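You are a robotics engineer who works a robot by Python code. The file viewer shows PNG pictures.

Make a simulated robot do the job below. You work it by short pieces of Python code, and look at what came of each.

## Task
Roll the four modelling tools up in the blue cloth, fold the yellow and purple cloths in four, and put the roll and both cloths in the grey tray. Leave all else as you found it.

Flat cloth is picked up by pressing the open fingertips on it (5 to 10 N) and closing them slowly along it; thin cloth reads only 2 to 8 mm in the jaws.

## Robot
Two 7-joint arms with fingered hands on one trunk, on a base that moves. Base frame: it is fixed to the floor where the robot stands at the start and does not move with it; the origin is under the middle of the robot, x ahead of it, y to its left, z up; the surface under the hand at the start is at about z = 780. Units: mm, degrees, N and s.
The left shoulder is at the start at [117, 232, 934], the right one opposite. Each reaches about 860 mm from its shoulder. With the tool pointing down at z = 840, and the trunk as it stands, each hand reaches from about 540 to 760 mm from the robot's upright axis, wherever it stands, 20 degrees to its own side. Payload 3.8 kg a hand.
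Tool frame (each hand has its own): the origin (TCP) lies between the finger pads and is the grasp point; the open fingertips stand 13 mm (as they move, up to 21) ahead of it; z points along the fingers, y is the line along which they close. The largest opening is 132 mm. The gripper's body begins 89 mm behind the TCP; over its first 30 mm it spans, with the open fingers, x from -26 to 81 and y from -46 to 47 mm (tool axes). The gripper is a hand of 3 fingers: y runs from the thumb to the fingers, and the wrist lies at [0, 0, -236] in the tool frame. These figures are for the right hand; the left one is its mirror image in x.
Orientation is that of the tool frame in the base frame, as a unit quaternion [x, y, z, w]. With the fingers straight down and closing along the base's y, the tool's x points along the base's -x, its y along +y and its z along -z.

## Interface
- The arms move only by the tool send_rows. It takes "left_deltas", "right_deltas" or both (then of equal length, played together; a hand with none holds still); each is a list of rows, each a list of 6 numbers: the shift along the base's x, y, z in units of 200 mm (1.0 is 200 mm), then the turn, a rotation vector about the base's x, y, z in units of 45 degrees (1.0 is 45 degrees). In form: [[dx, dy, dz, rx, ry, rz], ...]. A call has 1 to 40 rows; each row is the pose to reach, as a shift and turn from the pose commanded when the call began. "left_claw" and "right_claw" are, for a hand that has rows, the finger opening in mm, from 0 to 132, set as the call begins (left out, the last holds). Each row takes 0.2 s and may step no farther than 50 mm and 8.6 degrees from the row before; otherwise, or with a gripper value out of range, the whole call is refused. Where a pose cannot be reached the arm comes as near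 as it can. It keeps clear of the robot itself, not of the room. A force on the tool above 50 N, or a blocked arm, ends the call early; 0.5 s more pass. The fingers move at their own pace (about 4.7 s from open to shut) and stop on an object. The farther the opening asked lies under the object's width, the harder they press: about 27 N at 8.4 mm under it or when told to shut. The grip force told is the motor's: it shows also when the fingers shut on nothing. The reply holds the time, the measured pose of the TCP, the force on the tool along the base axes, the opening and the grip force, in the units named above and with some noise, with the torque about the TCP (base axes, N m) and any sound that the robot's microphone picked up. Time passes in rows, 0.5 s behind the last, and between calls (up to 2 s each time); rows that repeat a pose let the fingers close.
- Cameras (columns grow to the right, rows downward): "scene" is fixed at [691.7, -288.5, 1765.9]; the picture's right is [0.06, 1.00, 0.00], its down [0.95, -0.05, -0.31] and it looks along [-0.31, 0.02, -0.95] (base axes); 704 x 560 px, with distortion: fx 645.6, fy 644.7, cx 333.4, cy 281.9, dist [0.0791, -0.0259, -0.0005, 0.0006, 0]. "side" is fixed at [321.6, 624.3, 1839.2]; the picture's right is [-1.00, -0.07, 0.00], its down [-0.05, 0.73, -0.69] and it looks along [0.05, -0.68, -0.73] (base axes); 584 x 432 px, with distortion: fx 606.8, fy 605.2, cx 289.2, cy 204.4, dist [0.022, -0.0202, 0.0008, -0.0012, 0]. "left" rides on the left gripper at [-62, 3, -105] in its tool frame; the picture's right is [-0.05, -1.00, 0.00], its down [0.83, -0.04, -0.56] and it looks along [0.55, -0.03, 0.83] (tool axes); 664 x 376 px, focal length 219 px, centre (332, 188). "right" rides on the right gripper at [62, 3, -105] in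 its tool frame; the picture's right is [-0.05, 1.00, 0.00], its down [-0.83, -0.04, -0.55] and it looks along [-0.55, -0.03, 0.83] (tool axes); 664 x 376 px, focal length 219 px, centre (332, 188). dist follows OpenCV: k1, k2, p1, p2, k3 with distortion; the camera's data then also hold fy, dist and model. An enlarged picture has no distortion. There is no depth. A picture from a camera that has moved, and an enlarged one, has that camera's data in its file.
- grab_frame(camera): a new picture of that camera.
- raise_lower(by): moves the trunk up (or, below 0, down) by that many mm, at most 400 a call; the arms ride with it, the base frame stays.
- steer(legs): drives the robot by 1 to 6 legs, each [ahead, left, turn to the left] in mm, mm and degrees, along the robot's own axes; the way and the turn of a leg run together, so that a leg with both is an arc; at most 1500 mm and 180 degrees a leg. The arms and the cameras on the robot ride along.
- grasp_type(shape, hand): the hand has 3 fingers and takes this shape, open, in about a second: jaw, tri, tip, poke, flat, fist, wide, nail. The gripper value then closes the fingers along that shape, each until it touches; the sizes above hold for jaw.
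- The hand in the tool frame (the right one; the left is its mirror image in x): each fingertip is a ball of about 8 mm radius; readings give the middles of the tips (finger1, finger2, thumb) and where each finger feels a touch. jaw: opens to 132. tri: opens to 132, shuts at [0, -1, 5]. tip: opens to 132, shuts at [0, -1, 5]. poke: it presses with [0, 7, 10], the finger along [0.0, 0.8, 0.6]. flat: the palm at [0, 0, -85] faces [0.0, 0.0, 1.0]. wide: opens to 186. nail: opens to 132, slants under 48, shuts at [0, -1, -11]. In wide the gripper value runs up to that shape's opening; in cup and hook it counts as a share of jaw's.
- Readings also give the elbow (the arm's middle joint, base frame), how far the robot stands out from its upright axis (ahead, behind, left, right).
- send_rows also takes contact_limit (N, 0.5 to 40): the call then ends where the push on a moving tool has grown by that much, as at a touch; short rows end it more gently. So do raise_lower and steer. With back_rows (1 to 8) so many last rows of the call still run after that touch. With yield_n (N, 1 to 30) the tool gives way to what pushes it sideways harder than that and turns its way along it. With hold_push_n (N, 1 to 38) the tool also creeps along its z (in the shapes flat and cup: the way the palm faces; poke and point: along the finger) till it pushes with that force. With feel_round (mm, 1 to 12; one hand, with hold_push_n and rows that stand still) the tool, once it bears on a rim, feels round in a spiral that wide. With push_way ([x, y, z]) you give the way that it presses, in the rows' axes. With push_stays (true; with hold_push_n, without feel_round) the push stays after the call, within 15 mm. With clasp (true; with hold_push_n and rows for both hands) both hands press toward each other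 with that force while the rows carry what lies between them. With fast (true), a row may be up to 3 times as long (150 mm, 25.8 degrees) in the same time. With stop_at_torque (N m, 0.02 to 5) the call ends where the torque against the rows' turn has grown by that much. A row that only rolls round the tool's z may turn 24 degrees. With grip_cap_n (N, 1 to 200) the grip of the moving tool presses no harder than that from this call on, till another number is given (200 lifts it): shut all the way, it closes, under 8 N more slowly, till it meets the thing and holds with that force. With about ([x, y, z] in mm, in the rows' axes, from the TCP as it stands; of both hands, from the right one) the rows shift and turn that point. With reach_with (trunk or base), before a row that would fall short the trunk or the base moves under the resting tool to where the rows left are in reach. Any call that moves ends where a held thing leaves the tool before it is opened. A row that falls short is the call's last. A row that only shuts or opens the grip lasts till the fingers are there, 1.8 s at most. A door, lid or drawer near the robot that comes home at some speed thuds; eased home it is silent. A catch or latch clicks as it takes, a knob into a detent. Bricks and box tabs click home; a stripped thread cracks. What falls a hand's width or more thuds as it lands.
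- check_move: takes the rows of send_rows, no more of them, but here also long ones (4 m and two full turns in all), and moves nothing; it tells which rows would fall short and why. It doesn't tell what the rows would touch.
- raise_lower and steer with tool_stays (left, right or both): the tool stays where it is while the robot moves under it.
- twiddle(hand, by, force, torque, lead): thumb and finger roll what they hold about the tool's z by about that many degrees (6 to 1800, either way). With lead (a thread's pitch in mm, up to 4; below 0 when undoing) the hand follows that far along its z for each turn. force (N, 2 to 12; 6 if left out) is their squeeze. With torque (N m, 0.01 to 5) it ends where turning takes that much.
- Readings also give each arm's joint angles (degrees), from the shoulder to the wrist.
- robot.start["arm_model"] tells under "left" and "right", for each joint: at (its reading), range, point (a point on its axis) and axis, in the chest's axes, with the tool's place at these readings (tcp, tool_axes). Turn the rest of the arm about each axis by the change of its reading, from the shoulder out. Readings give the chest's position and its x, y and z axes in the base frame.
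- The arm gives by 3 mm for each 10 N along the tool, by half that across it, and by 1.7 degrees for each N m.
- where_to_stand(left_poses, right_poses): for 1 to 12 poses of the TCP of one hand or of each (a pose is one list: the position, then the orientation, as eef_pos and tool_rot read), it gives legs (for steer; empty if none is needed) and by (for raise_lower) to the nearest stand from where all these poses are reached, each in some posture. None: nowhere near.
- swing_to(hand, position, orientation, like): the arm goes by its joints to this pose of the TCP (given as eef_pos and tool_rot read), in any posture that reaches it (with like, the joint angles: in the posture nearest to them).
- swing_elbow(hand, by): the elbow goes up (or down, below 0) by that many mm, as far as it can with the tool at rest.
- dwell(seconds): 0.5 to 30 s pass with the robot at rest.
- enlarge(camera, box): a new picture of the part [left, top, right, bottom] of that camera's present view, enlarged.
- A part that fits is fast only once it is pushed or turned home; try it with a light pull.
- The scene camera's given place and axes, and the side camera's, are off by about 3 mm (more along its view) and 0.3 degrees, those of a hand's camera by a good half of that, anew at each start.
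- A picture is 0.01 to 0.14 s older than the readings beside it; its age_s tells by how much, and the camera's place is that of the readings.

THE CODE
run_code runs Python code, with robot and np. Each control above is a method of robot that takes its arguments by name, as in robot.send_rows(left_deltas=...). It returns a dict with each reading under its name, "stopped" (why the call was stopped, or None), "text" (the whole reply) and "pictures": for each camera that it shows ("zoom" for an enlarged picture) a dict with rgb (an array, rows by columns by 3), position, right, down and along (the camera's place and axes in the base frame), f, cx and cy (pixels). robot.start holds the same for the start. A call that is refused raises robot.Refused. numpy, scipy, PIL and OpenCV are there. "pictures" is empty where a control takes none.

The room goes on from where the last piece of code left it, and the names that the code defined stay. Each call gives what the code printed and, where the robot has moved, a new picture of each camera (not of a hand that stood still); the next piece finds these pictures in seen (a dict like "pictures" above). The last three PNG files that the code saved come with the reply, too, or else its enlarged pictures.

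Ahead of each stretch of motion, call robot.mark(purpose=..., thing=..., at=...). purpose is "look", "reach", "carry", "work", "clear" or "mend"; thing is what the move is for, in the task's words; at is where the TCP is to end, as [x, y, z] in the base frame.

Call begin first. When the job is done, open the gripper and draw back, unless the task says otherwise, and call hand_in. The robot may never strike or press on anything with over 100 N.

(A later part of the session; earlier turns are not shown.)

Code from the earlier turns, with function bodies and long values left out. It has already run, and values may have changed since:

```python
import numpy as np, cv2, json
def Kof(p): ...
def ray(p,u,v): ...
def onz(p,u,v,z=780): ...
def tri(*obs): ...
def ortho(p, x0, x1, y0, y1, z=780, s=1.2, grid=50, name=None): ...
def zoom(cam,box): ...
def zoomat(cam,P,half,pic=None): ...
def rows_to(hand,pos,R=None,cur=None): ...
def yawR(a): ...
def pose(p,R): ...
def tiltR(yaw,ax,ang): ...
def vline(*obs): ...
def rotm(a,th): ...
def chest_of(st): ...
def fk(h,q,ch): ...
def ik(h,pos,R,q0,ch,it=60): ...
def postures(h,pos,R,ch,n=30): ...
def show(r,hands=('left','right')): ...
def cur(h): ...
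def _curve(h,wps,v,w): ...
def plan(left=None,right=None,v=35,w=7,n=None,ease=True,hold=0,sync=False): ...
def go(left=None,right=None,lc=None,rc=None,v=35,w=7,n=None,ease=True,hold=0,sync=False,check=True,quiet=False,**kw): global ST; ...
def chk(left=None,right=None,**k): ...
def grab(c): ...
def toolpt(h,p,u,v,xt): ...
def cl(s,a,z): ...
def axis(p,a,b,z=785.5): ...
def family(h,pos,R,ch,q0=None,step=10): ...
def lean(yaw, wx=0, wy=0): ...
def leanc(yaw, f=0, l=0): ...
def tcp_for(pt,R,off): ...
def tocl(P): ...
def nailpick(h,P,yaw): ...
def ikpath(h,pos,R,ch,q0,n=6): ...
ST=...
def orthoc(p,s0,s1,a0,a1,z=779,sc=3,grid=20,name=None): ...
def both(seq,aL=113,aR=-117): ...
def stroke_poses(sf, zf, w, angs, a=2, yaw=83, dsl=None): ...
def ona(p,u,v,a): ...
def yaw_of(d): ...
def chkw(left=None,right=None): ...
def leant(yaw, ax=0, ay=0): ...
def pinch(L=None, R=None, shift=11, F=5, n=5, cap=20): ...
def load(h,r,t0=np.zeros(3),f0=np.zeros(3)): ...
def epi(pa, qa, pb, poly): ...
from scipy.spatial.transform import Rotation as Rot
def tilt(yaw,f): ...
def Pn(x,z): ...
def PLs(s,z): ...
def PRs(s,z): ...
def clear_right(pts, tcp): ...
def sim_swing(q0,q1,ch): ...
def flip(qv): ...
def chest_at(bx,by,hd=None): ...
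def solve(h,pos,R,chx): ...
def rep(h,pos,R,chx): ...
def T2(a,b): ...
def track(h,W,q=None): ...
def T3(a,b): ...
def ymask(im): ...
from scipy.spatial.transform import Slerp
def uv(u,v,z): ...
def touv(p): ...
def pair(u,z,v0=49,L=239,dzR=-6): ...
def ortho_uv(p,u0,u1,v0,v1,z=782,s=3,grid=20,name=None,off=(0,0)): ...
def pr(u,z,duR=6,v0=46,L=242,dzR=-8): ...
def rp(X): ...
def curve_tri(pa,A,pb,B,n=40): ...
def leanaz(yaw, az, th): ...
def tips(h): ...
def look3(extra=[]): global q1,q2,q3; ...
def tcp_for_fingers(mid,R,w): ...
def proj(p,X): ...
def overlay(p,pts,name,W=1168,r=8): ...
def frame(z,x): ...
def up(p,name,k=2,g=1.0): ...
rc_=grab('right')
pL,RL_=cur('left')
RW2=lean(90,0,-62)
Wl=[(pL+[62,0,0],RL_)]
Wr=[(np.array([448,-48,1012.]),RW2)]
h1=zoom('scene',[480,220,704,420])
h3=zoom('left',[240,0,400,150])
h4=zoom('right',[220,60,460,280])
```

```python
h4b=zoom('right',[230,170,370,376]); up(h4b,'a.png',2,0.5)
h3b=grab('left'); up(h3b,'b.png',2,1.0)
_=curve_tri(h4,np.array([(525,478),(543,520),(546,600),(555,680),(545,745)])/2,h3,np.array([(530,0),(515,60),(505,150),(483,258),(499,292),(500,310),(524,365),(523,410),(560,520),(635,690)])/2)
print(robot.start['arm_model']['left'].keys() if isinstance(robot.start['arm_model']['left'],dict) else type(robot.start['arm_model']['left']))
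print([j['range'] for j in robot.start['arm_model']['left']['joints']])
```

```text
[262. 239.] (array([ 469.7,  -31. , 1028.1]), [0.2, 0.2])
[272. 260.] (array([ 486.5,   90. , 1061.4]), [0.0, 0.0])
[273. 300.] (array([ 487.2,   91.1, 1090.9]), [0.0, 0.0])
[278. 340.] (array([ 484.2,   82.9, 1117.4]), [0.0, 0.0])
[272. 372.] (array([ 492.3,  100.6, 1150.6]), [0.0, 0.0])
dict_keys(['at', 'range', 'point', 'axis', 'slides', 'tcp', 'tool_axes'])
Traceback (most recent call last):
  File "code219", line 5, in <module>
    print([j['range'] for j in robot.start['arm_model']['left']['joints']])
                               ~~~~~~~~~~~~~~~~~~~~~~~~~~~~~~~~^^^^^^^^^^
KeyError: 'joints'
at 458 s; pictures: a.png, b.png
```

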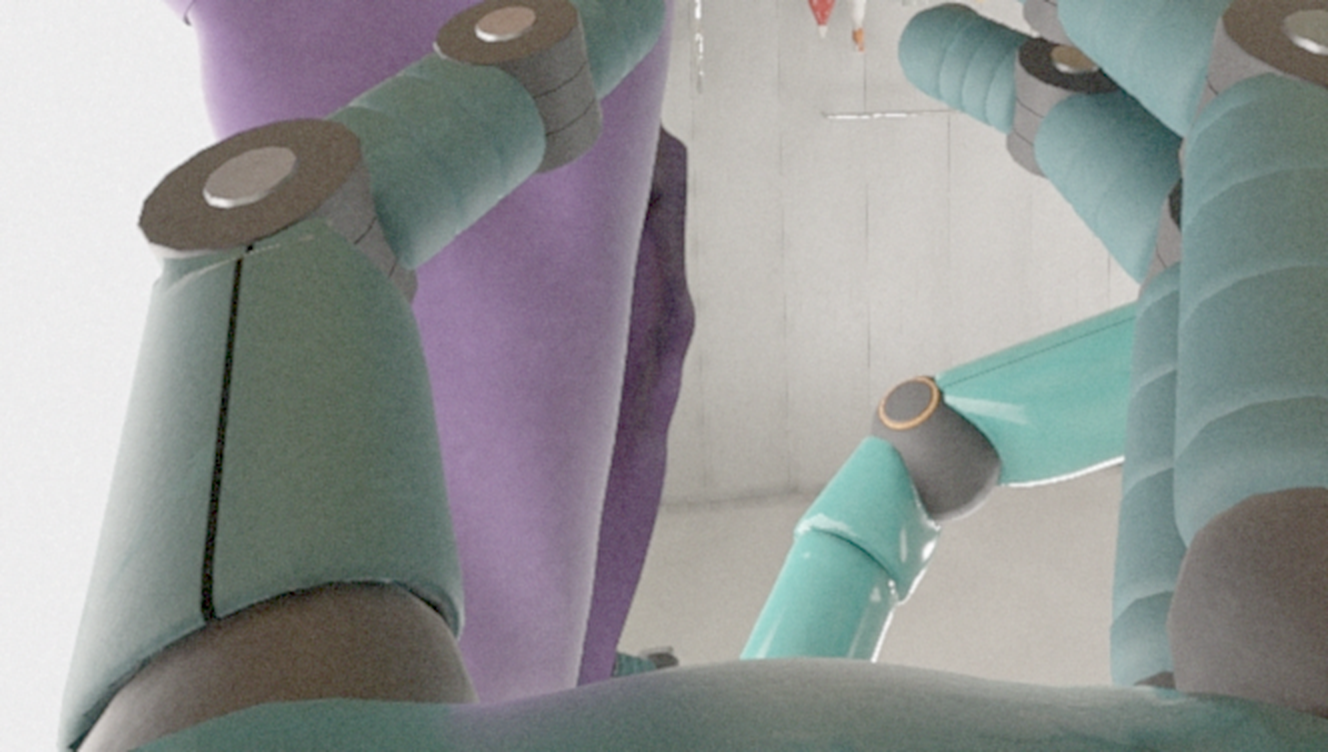

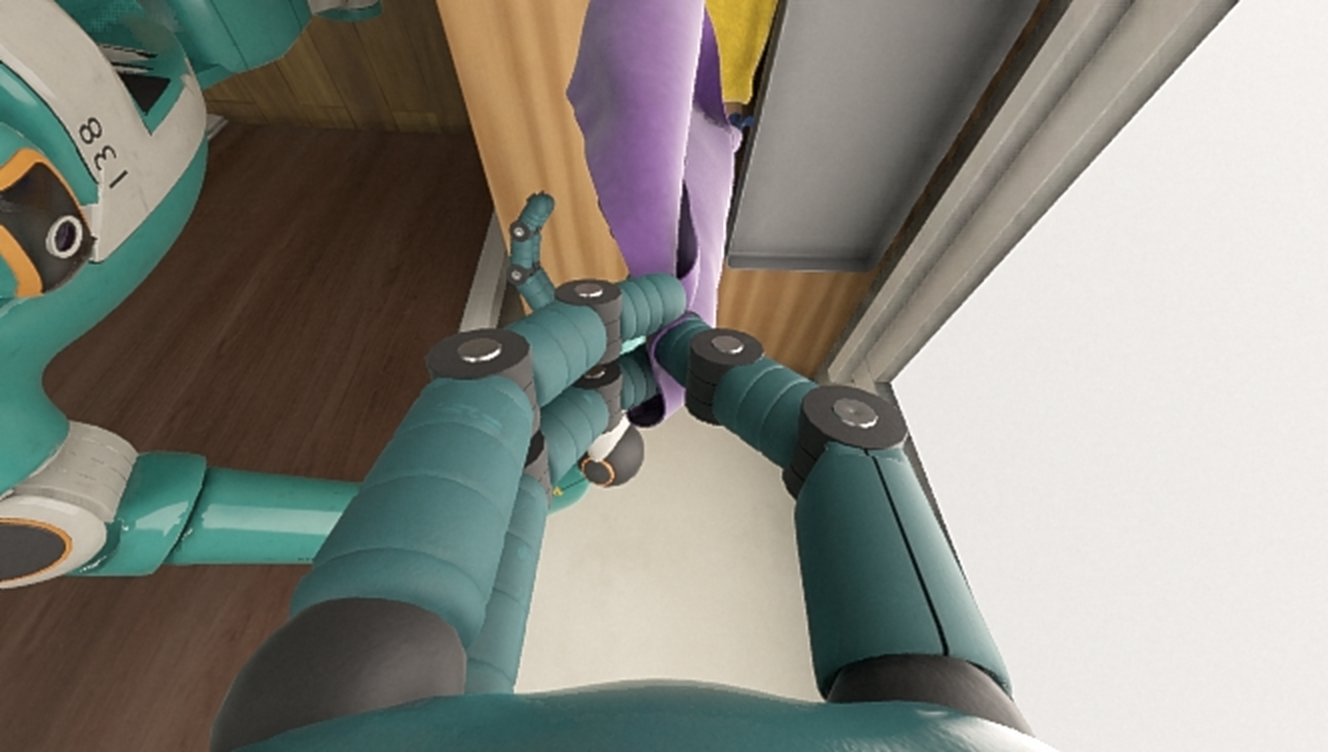

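```python
pL,RL_=cur('left')
RLt=lean(123,0,20)
Wl=[(pL+[0,10,0],RLt)]; Wr=[(np.array([462,-15,1015.]),RW2)]
track('left',Wl); track('right',Wr)
if chkw(Wl,Wr):
    go(left=Wl,right=Wr,v=12,w=5,sync=True)
```

```text
l [ 517.   75. 1235.] err 0.1 [119, 50, -71, 69, -60, 94, 94] elb [ 350.  375. 1342.] 
r [ 462.  -15. 1015.] err 0.1 [73, 59, -63, 92, -40, 54, 19] elb [ 215. -391. 1144.] clr 100
every row is in reach
t 459.7 stopped None
left pos [516.9, 74.6, 1234.7] z [-0.   -0.34 -0.94] y [-0.84 -0.51  0.19] w 0.0 gf 20.2 F [-0.3, -0.3, -0.4] elb [350.1, 376.1, 1340.9] q [118, 50, -70, 70, -60, 94, 94]
right pos [462.2, -15.1, 1015.0] z [-0.    0.88 -0.47] y [-1.   -0.    0.01] w 36.0 gf 0.1 F [-0.4, -0.1, -0.5] elb [215.1, -390.8, 1142.9] q [73, 59, -62, 92, -40, 54, 19]
  >> ["left joints allow a turn about the tool's z of: [270.0, -110.0]", "right joints allow a turn about the tool's z of: [210.0, -210.0]", 'stops so far: 2']
at 460 s; pictures: scene, right, left, side
```

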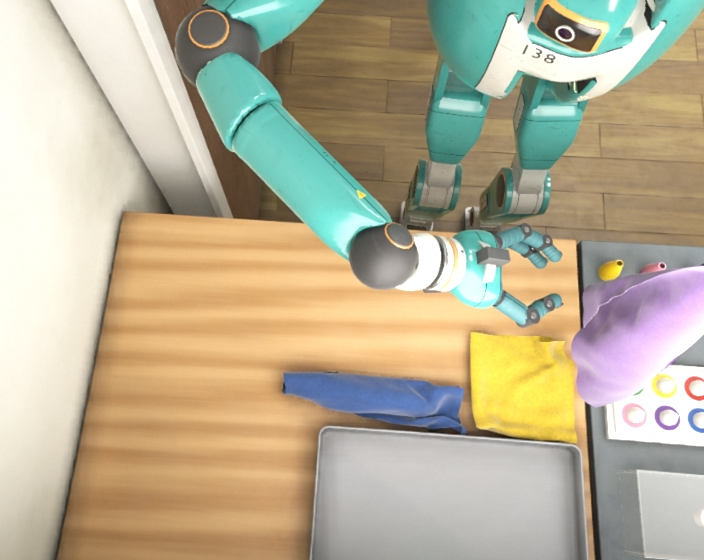

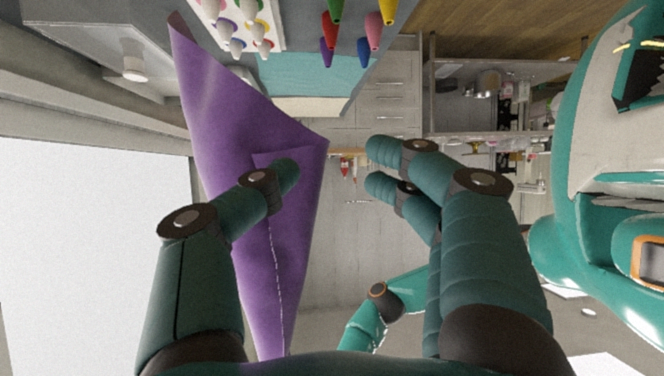

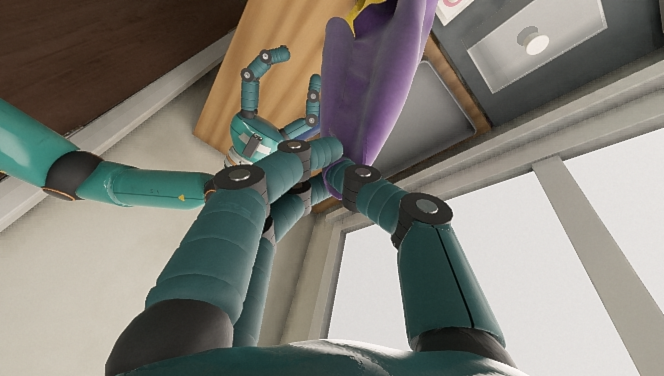

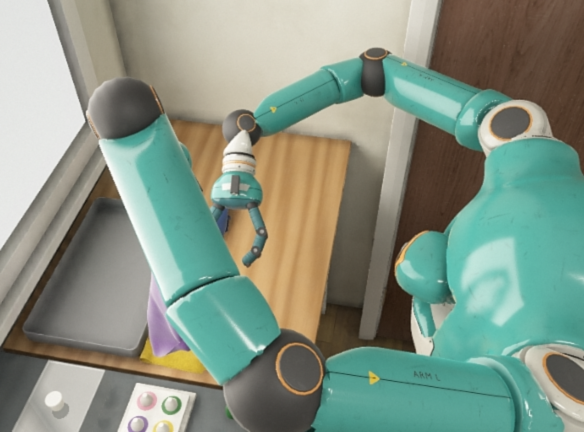

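```python
h1=zoom('scene',[480,220,704,420]); h3=zoom('left',[200,0,460,190]); h4=zoom('right',[220,60,460,280])
up(h1,'a.png',1.5,1.5); up(h3,'b.png',2,1.2); up(h4,'c.png',2,0.6)
```

```text
at 461 s; pictures: a.png, b.png, c.png
```

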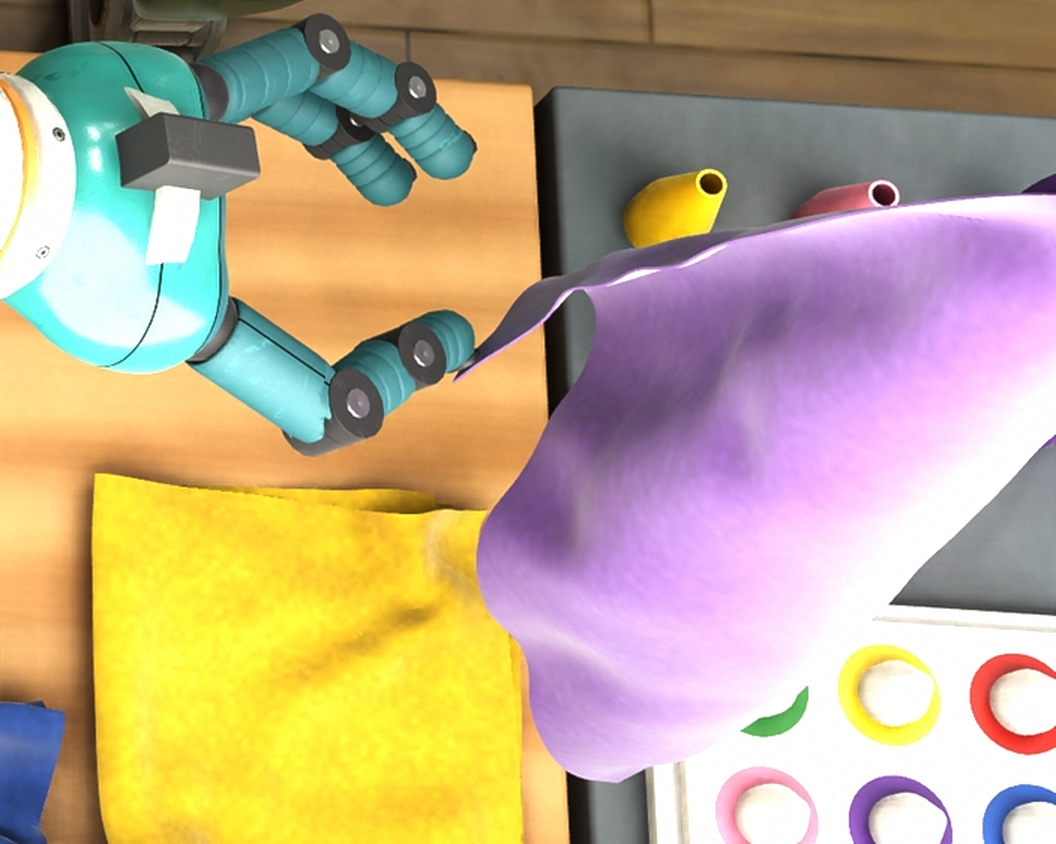

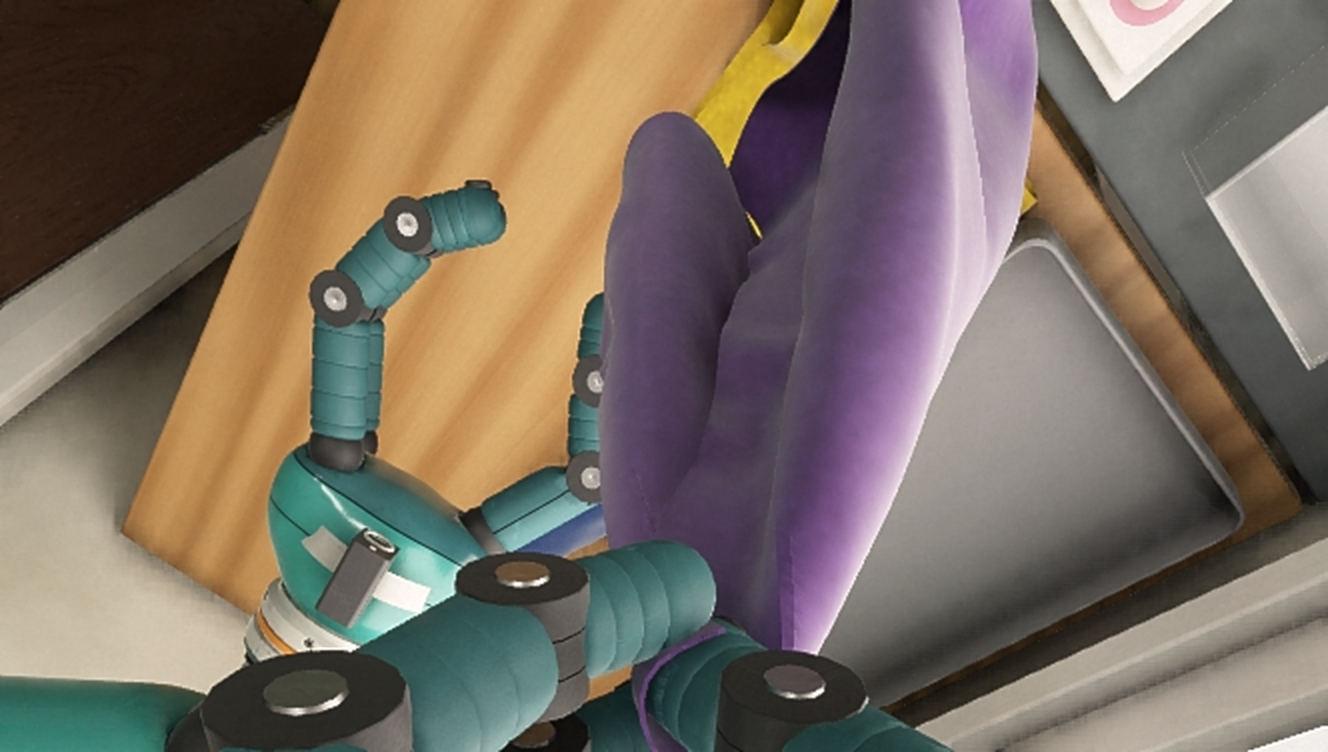

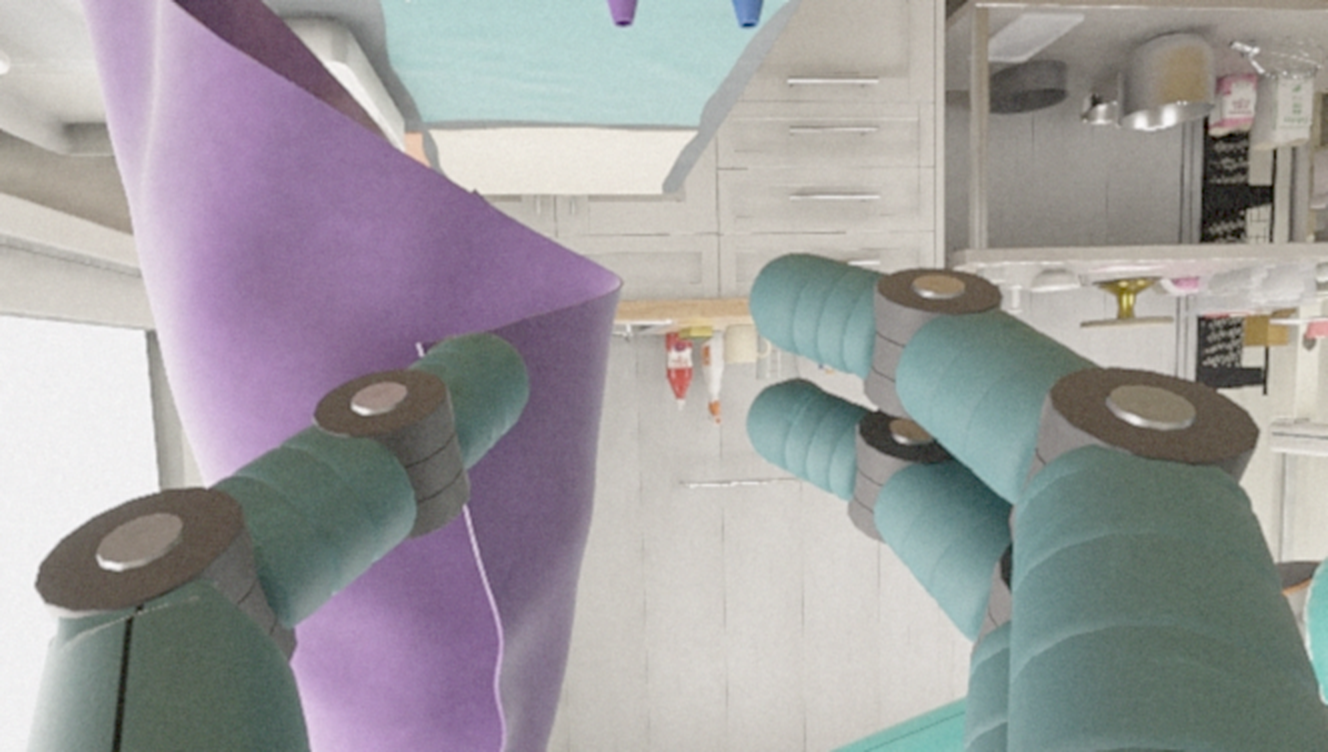

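```python
h1=zoom('scene',[520,260,640,360]); h4=zoom('right',[220,100,380,260]); up(h1,'a.png',1.5,1.3); up(h4,'b.png',2,0.6)
T=tips('right'); print([(proj(h1,t)*1.5).round(0) for t in T])
```

```text
[array([206.,  37.]), array([331., -17.]), array([315., 359.])]
at 462 s; pictures: a.png, b.png
```

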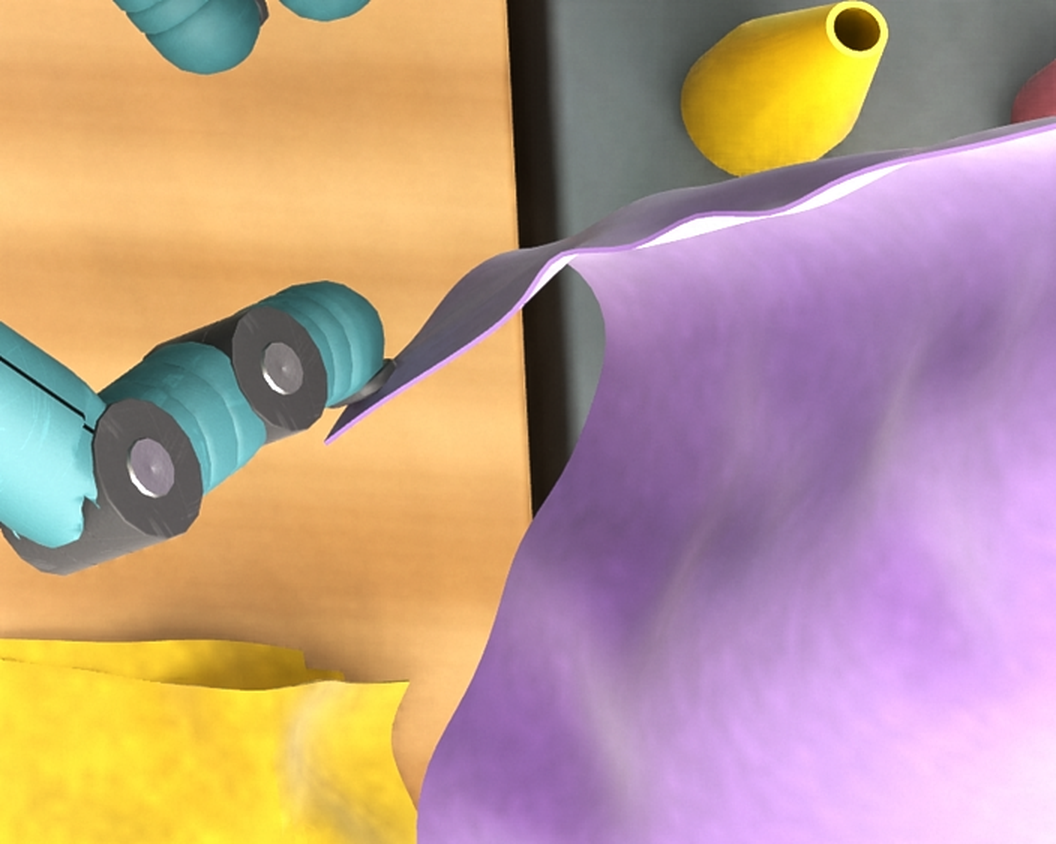

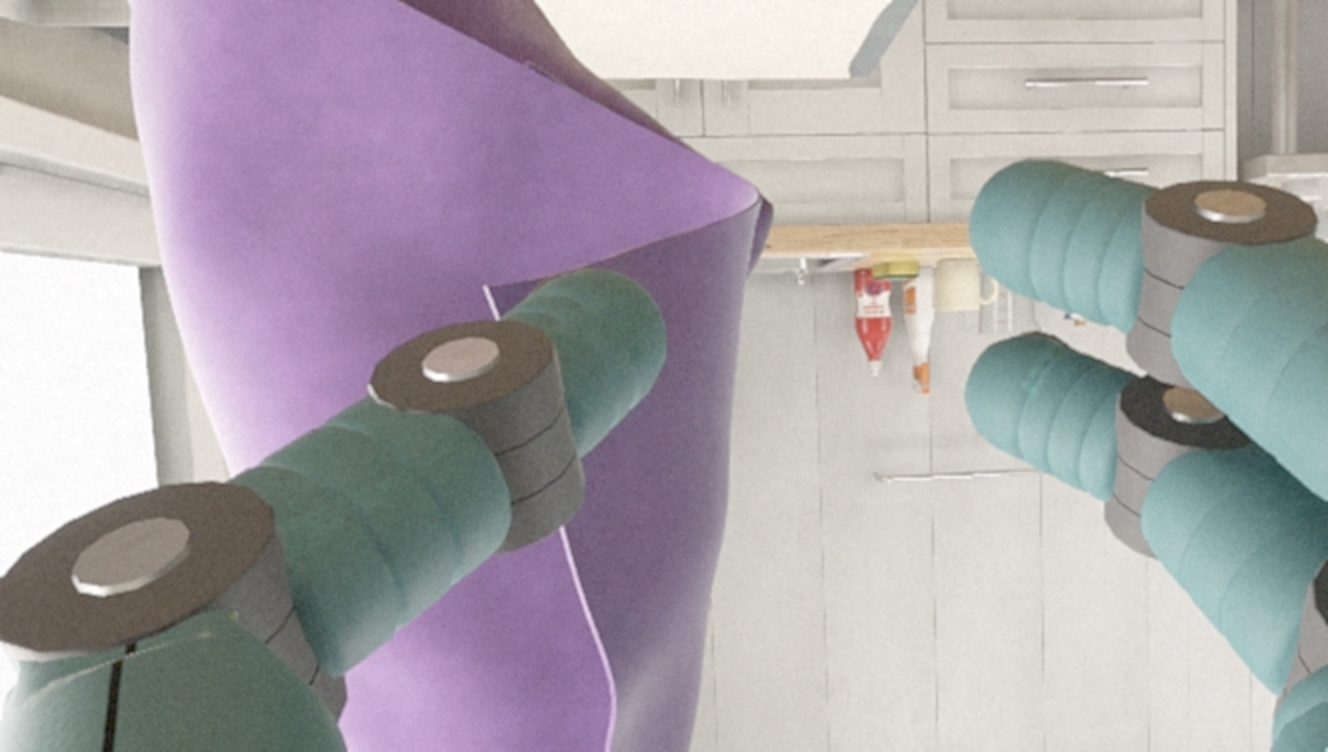

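```python
o1=np.array([-6,19])/1.5
print('tip',tri((h1,*(np.array([326,442])/1.5+o1)),(h4,485/2,287/2)))
print('e1'); _=curve_tri(h4,np.array([(562,527),(585,600),(610,680),(610,745)])/2,h1,np.array([(326,442),(400,390),(500,325),(550,263),(590,250),(630,247),(700,215),(780,213),(850,178),(1056,125)])/1.5+o1)
print('e3'); _=curve_tri(h4,np.array([(540,280),(620,257),(700,231),(755,200)])/2,h1,np.array([(326,442),(350,408),(400,358),(445,295),(490,260),(540,247),(580,268),(603,315),(590,410)])/1.5+o1)
print(np.round(tips('right'),1))
```

```text
tip (array([ 502.1,  -10.5, 1004.9]), [0.1, 0.1])
e1
[281. 264.] (array([ 4.9770e+02, -8.0000e-01,  1.0374e+03]), [0.1, 0.1])
[292. 300.] (array([ 496.1,    1.7, 1048.4]), [0.1, 0.1])
[305. 340.] (array([ 493.5,    2.7, 1060.4]), [0.0, 0.0])
[305. 372.] (array([ 494.5,    3.8, 1070.4]), [0.0, 0.0])
e3
[270. 140.] (array([ 496.6,   -5.4, 1004.3]), [0.0, 0.0])
[310. 128.] (array([ 488.2,    4.5, 1001.3]), [0.0, 0.0])
[350. 116.] (array([478.3,  14.6, 997.6]), [0.0, 0.0])
[378. 100.] (array([471.2,  30.4, 991.8]), [0.0, 0.0])
[[ 436.5  -16.3 1003.1]
 [ 436.2   -4.3 1023.5]
 [ 489.2  -11.7 1012.8]]
at 462 s; pictures: none, as the robot has not moved
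```

```python
print(robot.start['arm_model']['right']['range'])
pL,RL_=cur('left')
RLt=Rot.from_euler('z',-22,degrees=True)*RL_
RW3=Rot.from_euler('z',17,degrees=True)*lean(90,0,-70)
Wl=[(pL+[2,0,0],Slerp([0,1],Rot.concatenate([RL_,RLt]))(0.1)),(pL+[12,0,0],RLt)]
Wr=[(np.array([470,-42,1020.]),Slerp([0,1],Rot.concatenate([RW2,RW3]))(0.45)),(np.array([494,-42,1028.]),RW3)]
track('left',Wl); track('right',Wr)
if chkw(Wl,Wr):
    go(left=Wl,right=Wr,v=9,w=3,sync=True)
```

```text
[[-66.0, 170.0], [-23.0, 147.0], [-147.0, 147.0], [2.0, 144.0], [-164.0, 164.0], [-115.0, 115.0], [-172.0, 172.0]]
l [ 519.   75. 1235.] err 0.0 [118, 49, -70, 68, -60, 94, 91] elb [ 352.  372. 1340.] 
l [ 529.   75. 1235.] err 0.0 [118, 42, -69, 53, -59, 103, 66] elb [ 360.  335. 1333.] 
r [ 470.  -42. 1020.] err 0.0 [72, 55, -59, 79, -35, 69, 8] elb [ 226. -377. 1131.] clr 118
r [ 494.  -42. 1028.] err 0.0 [77, 44, -59, 57, -32, 88, -1] elb [ 268. -323. 1125.] clr 187
every row is in reach
t 464.8 stopped None
left pos [529.0, 75.1, 1234.8] z [-0.13 -0.31 -0.94] y [-0.97 -0.16  0.19] w 0.0 gf 19.6 F [-0.4, -0.2, -0.6] elb [359.8, 333.9, 1332.9] q [118, 42, -69, 53, -60, 104, 66]
right pos [493.8, -42.3, 1028.0] z [-0.27  0.9  -0.35] y [-0.96 -0.29 -0.  ] w 36.0 gf 0.0 F [-0.4, 0.0, -0.5] elb [268.0, -324.0, 1126.1] q [77, 44, -59, 57, -32, 87, -1]
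  >> ["left joints allow a turn about the tool's z of: [240.0, -110.0]", "right joints allow a turn about the tool's z of: [200.0, -180.0]", 'stops so far: 2']
at 465 s; pictures: scene, right, left, side
```

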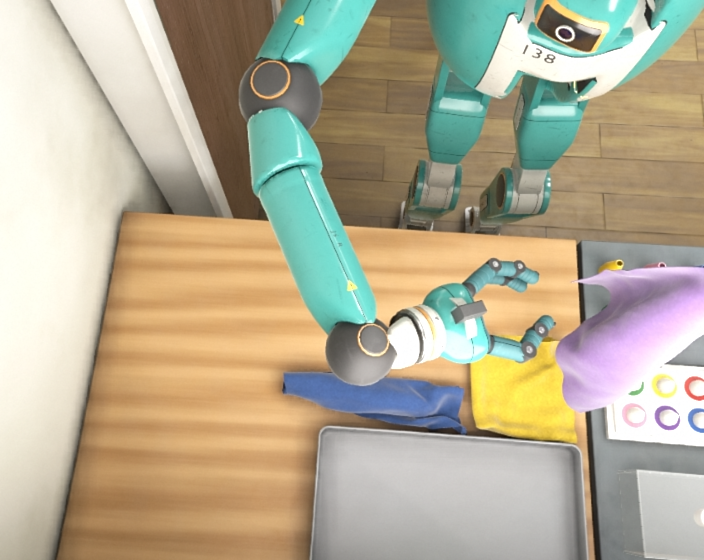

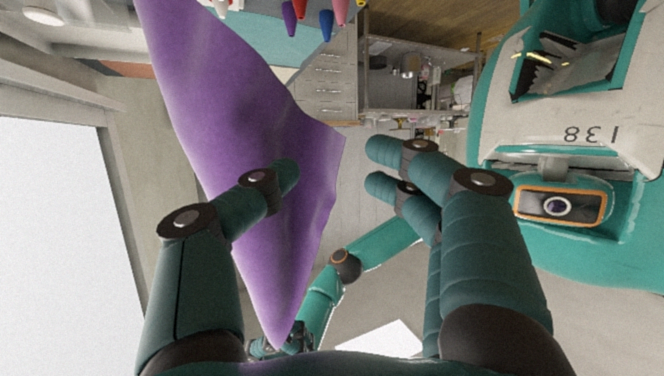

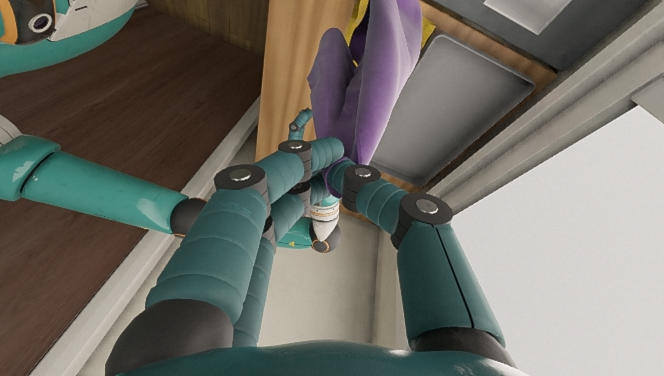

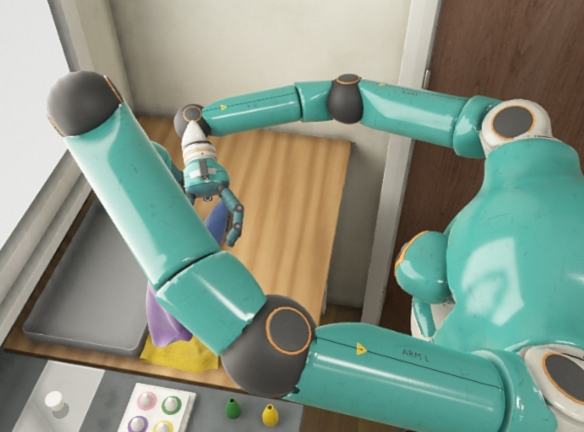

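```python
h1=zoom('scene',[500,260,660,390]); h4=zoom('right',[240,80,440,260]); up(h1,'a.png',1.5,1.3); up(h4,'b.png',2,0.6)
T=tips('right'); print([(proj(h1,t)*1.5).round(0) for t in T])
```

```text
[array([154., 180.]), array([231., 126.]), array([311., 418.])]
at 466 s; pictures: a.png, b.png
```

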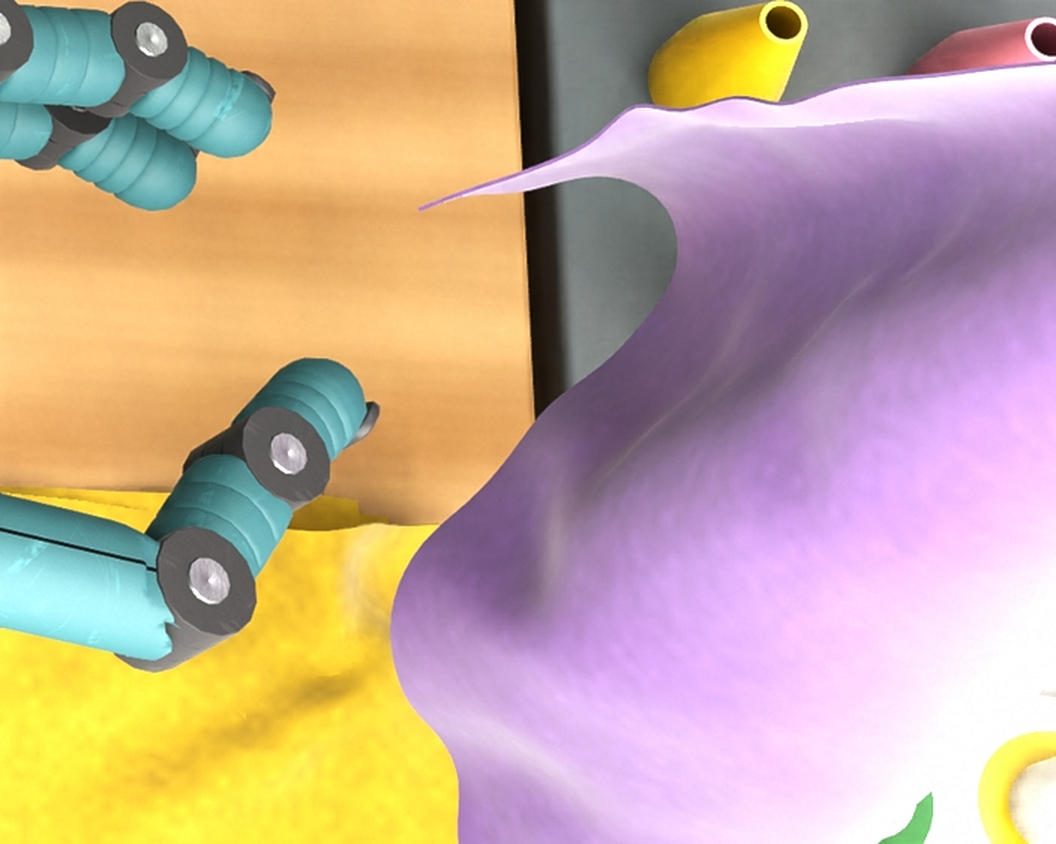

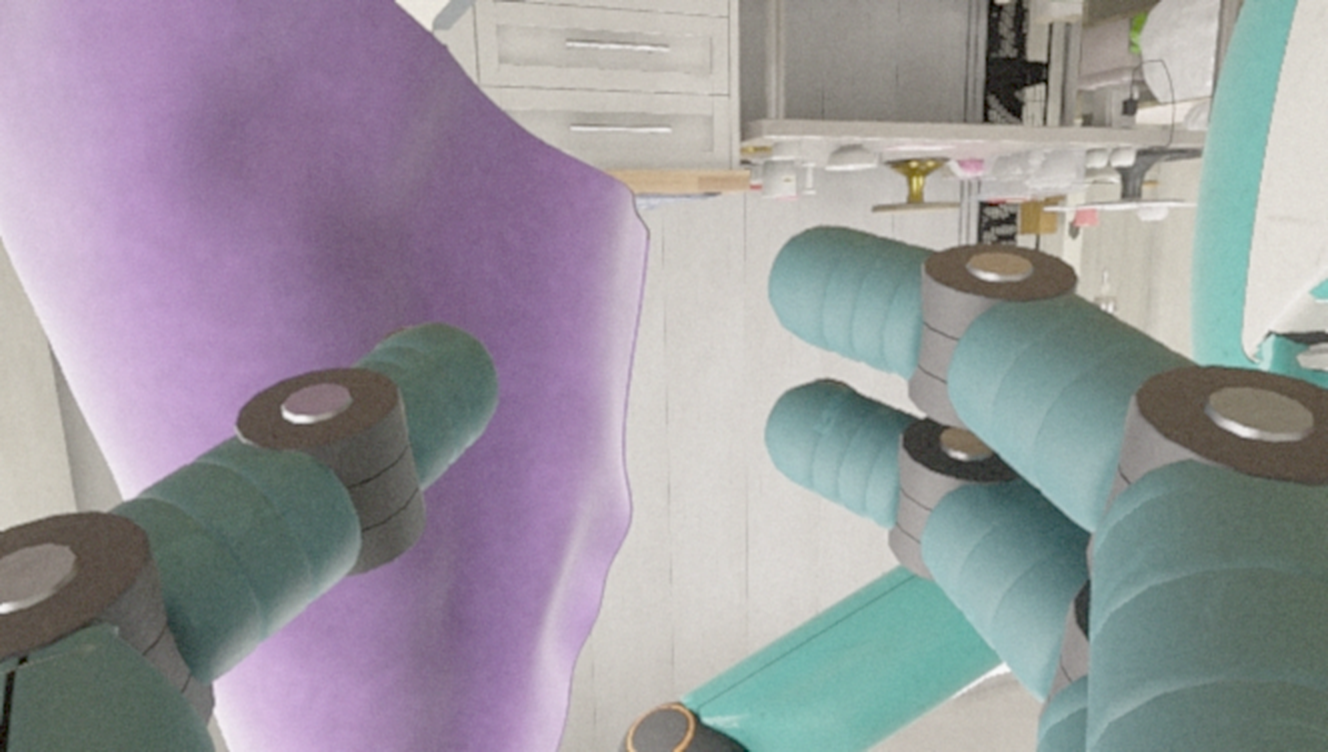

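```python
o1=np.array([0,13])/1.5
pR,RR_=cur('right')
X=tri((h1,*(np.array([419,210])/1.5+o1)),(h4,649/2,234/2)); print(X,RR_.inv().apply(X[0]-pR).round(1))
for X in curve_tri(h4,np.array([(631,510),(600,610)])/2,h1,np.array([(419,210),(500,178),(580,147),(630,107),(680,109),(735,98),(785,102),(850,82),(1056,63)])/1.5+o1): print(RR_.inv().apply(X[0]-pR).round(1))
h1b=zoom('scene',[500,260,660,390]); up(h1b,'a.png',1.0,1.3)
```

```text
(array([ 476.9,    2. , 1006.5]), [0.7, 0.7]) [ 3.7  3.4 51.8]
[316. 255.] (array([ 477.1,   20.1, 1063.2]), [0.1, 0.1])
[300. 305.] (array([ 492.5,  -13.2, 1070. ]), [0.0, 0.0])
[-55.4  -2.3  48.3]
[-49.2  -7.4  11.9]
at 466 s; pictures: a.png
```

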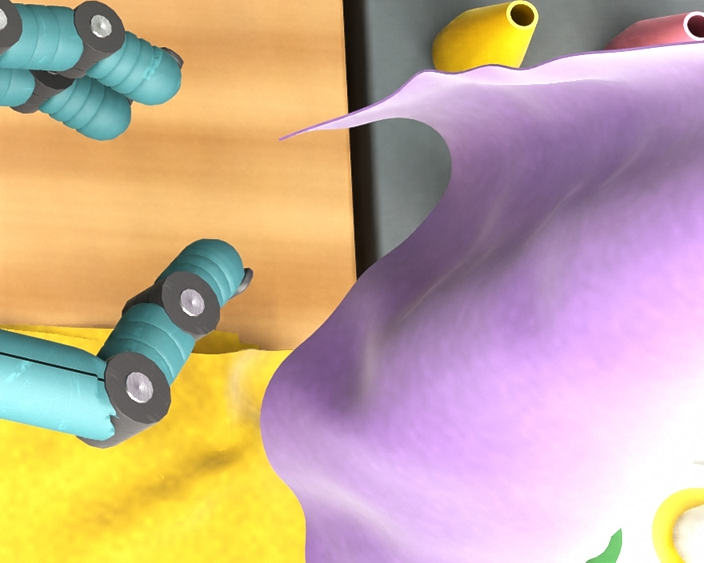

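```python
P1=np.array([476.9,2.,1006.5])
RW4=Rot.from_euler('z',-8,degrees=True)*RW3
G=P1-RW4.apply([14,-3,-5])
W=[(G-RW4.apply([0,0,28]),RW4),(G,RW4)]
track('right',W)
go(right=W,rc=21,v=12,w=3)
h1=zoom('scene',[500,240,660,370]); h4=zoom('right',[240,80,440,260]); up(h1,'a.png',1.5,1.3); up(h4,'b.png',2,0.6)
```

```text
r [ 477.  -15. 1028.] err 0.0 [72, 51, -58, 76, -33, 70, 7] elb [ 240. -359. 1119.] clr 141
r [ 472.   11. 1018.] err 0.1 [72, 49, -59, 78, -34, 66, 8] elb [ 245. -351. 1113.] clr 150
t 467.7 stopped None
right pos [472.7, 11.2, 1017.4] z [-0.15  0.93 -0.34] y [-0.99 -0.16  0.01] w 20.5 gf 0.1 F [-0.2, 0.0, -0.4] elb [245.8, -349.0, 1111.0] q [72, 48, -59, 78, -34, 67, 8]
  >> ["right joints allow a turn about the tool's z of: [210.0, -190.0]", 'stops so far: 2']
at 468 s; pictures: scene, right, side, a.png, b.png
```

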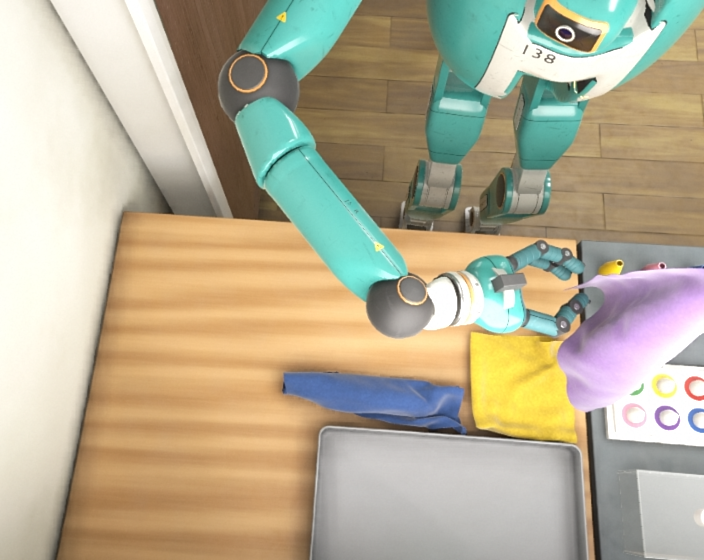

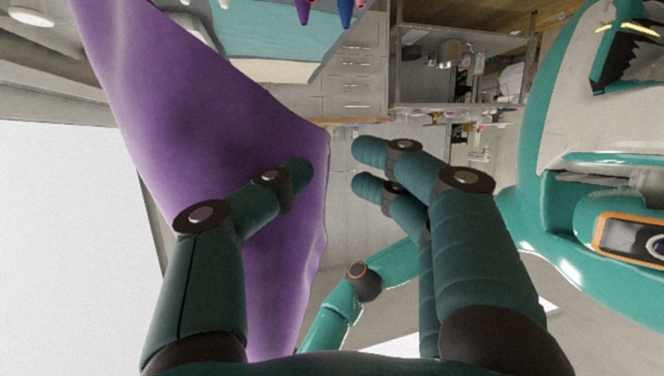

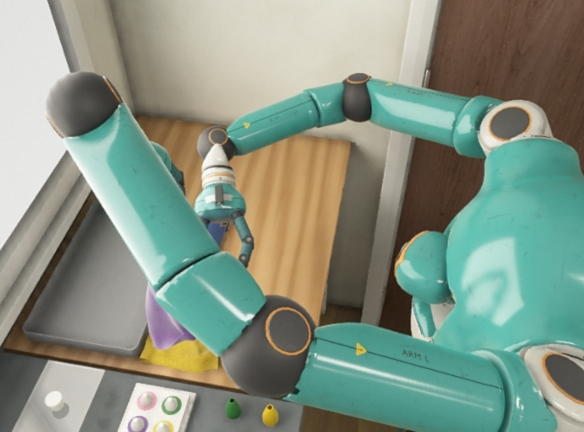

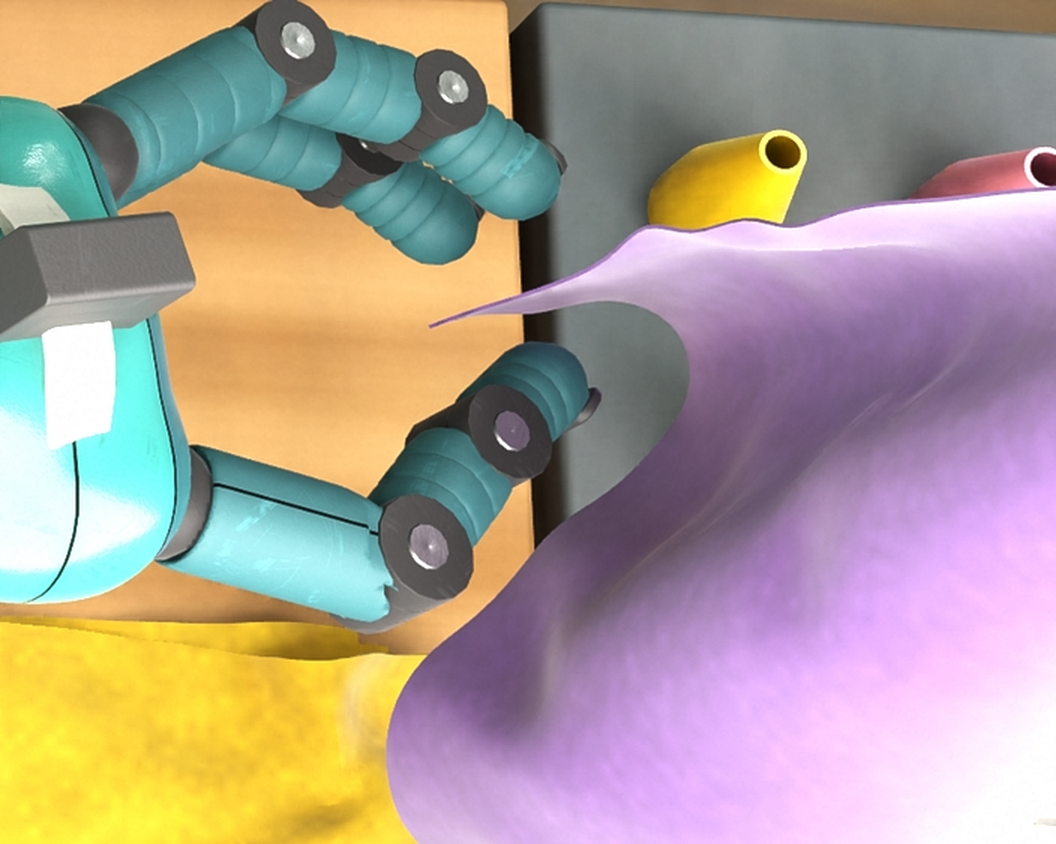

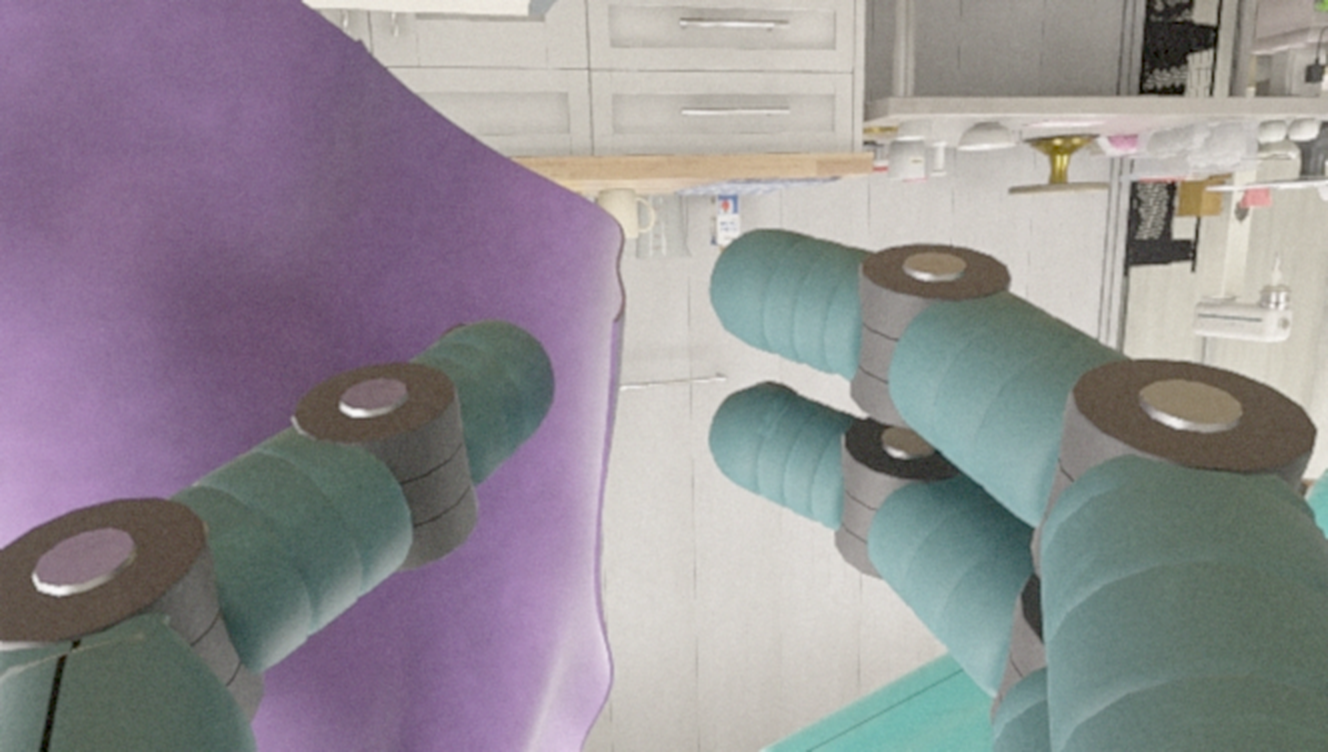

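```python
pR,RR_=cur('right')
X=tri((h1,*(np.array([430,326])/1.5+o1)),(h4,617/2,322/2)); print(X,RR_.inv().apply(X[0]-pR).round(1))
d=RR_.apply([1,-2,2])/200
r=robot.send_rows(right_deltas=[list(d)+[0,0,0]]*5,right_claw=0,grip_cap_n=20); ST.update(r); show(r,['right']); print(r['right_fingertips'])
h1=zoom('scene',[500,240,660,370]); h4=zoom('right',[240,80,440,260]); up(h1,'a.png',1.0,1.3); up(h4,'b.png',2,0.6)
print(np.linalg.norm(cur('left')[0]-cur('right')[0]))
```

```text
(array([ 474.6,    4.6, 1006.7]), [0.5, 0.5]) [12.4 -0.9 -2.8]
t 469.4 stopped None
right pos [474.3, 12.2, 1016.0] z [-0.15  0.93 -0.34] y [-0.99 -0.16  0.01] w 0.0 gf 19.5 F [0.0, 0.1, -0.2] elb [247.2, -348.0, 1109.9] q [72, 48, -59, 77, -34, 67, 7]
[[11.5, 1.4, 3.9], [-12.1, 2.5, 4.6], [-0.4, -3.2, 1.6]]
234.0348051038562
at 469 s; pictures: scene, right, side, a.png, b.png
```

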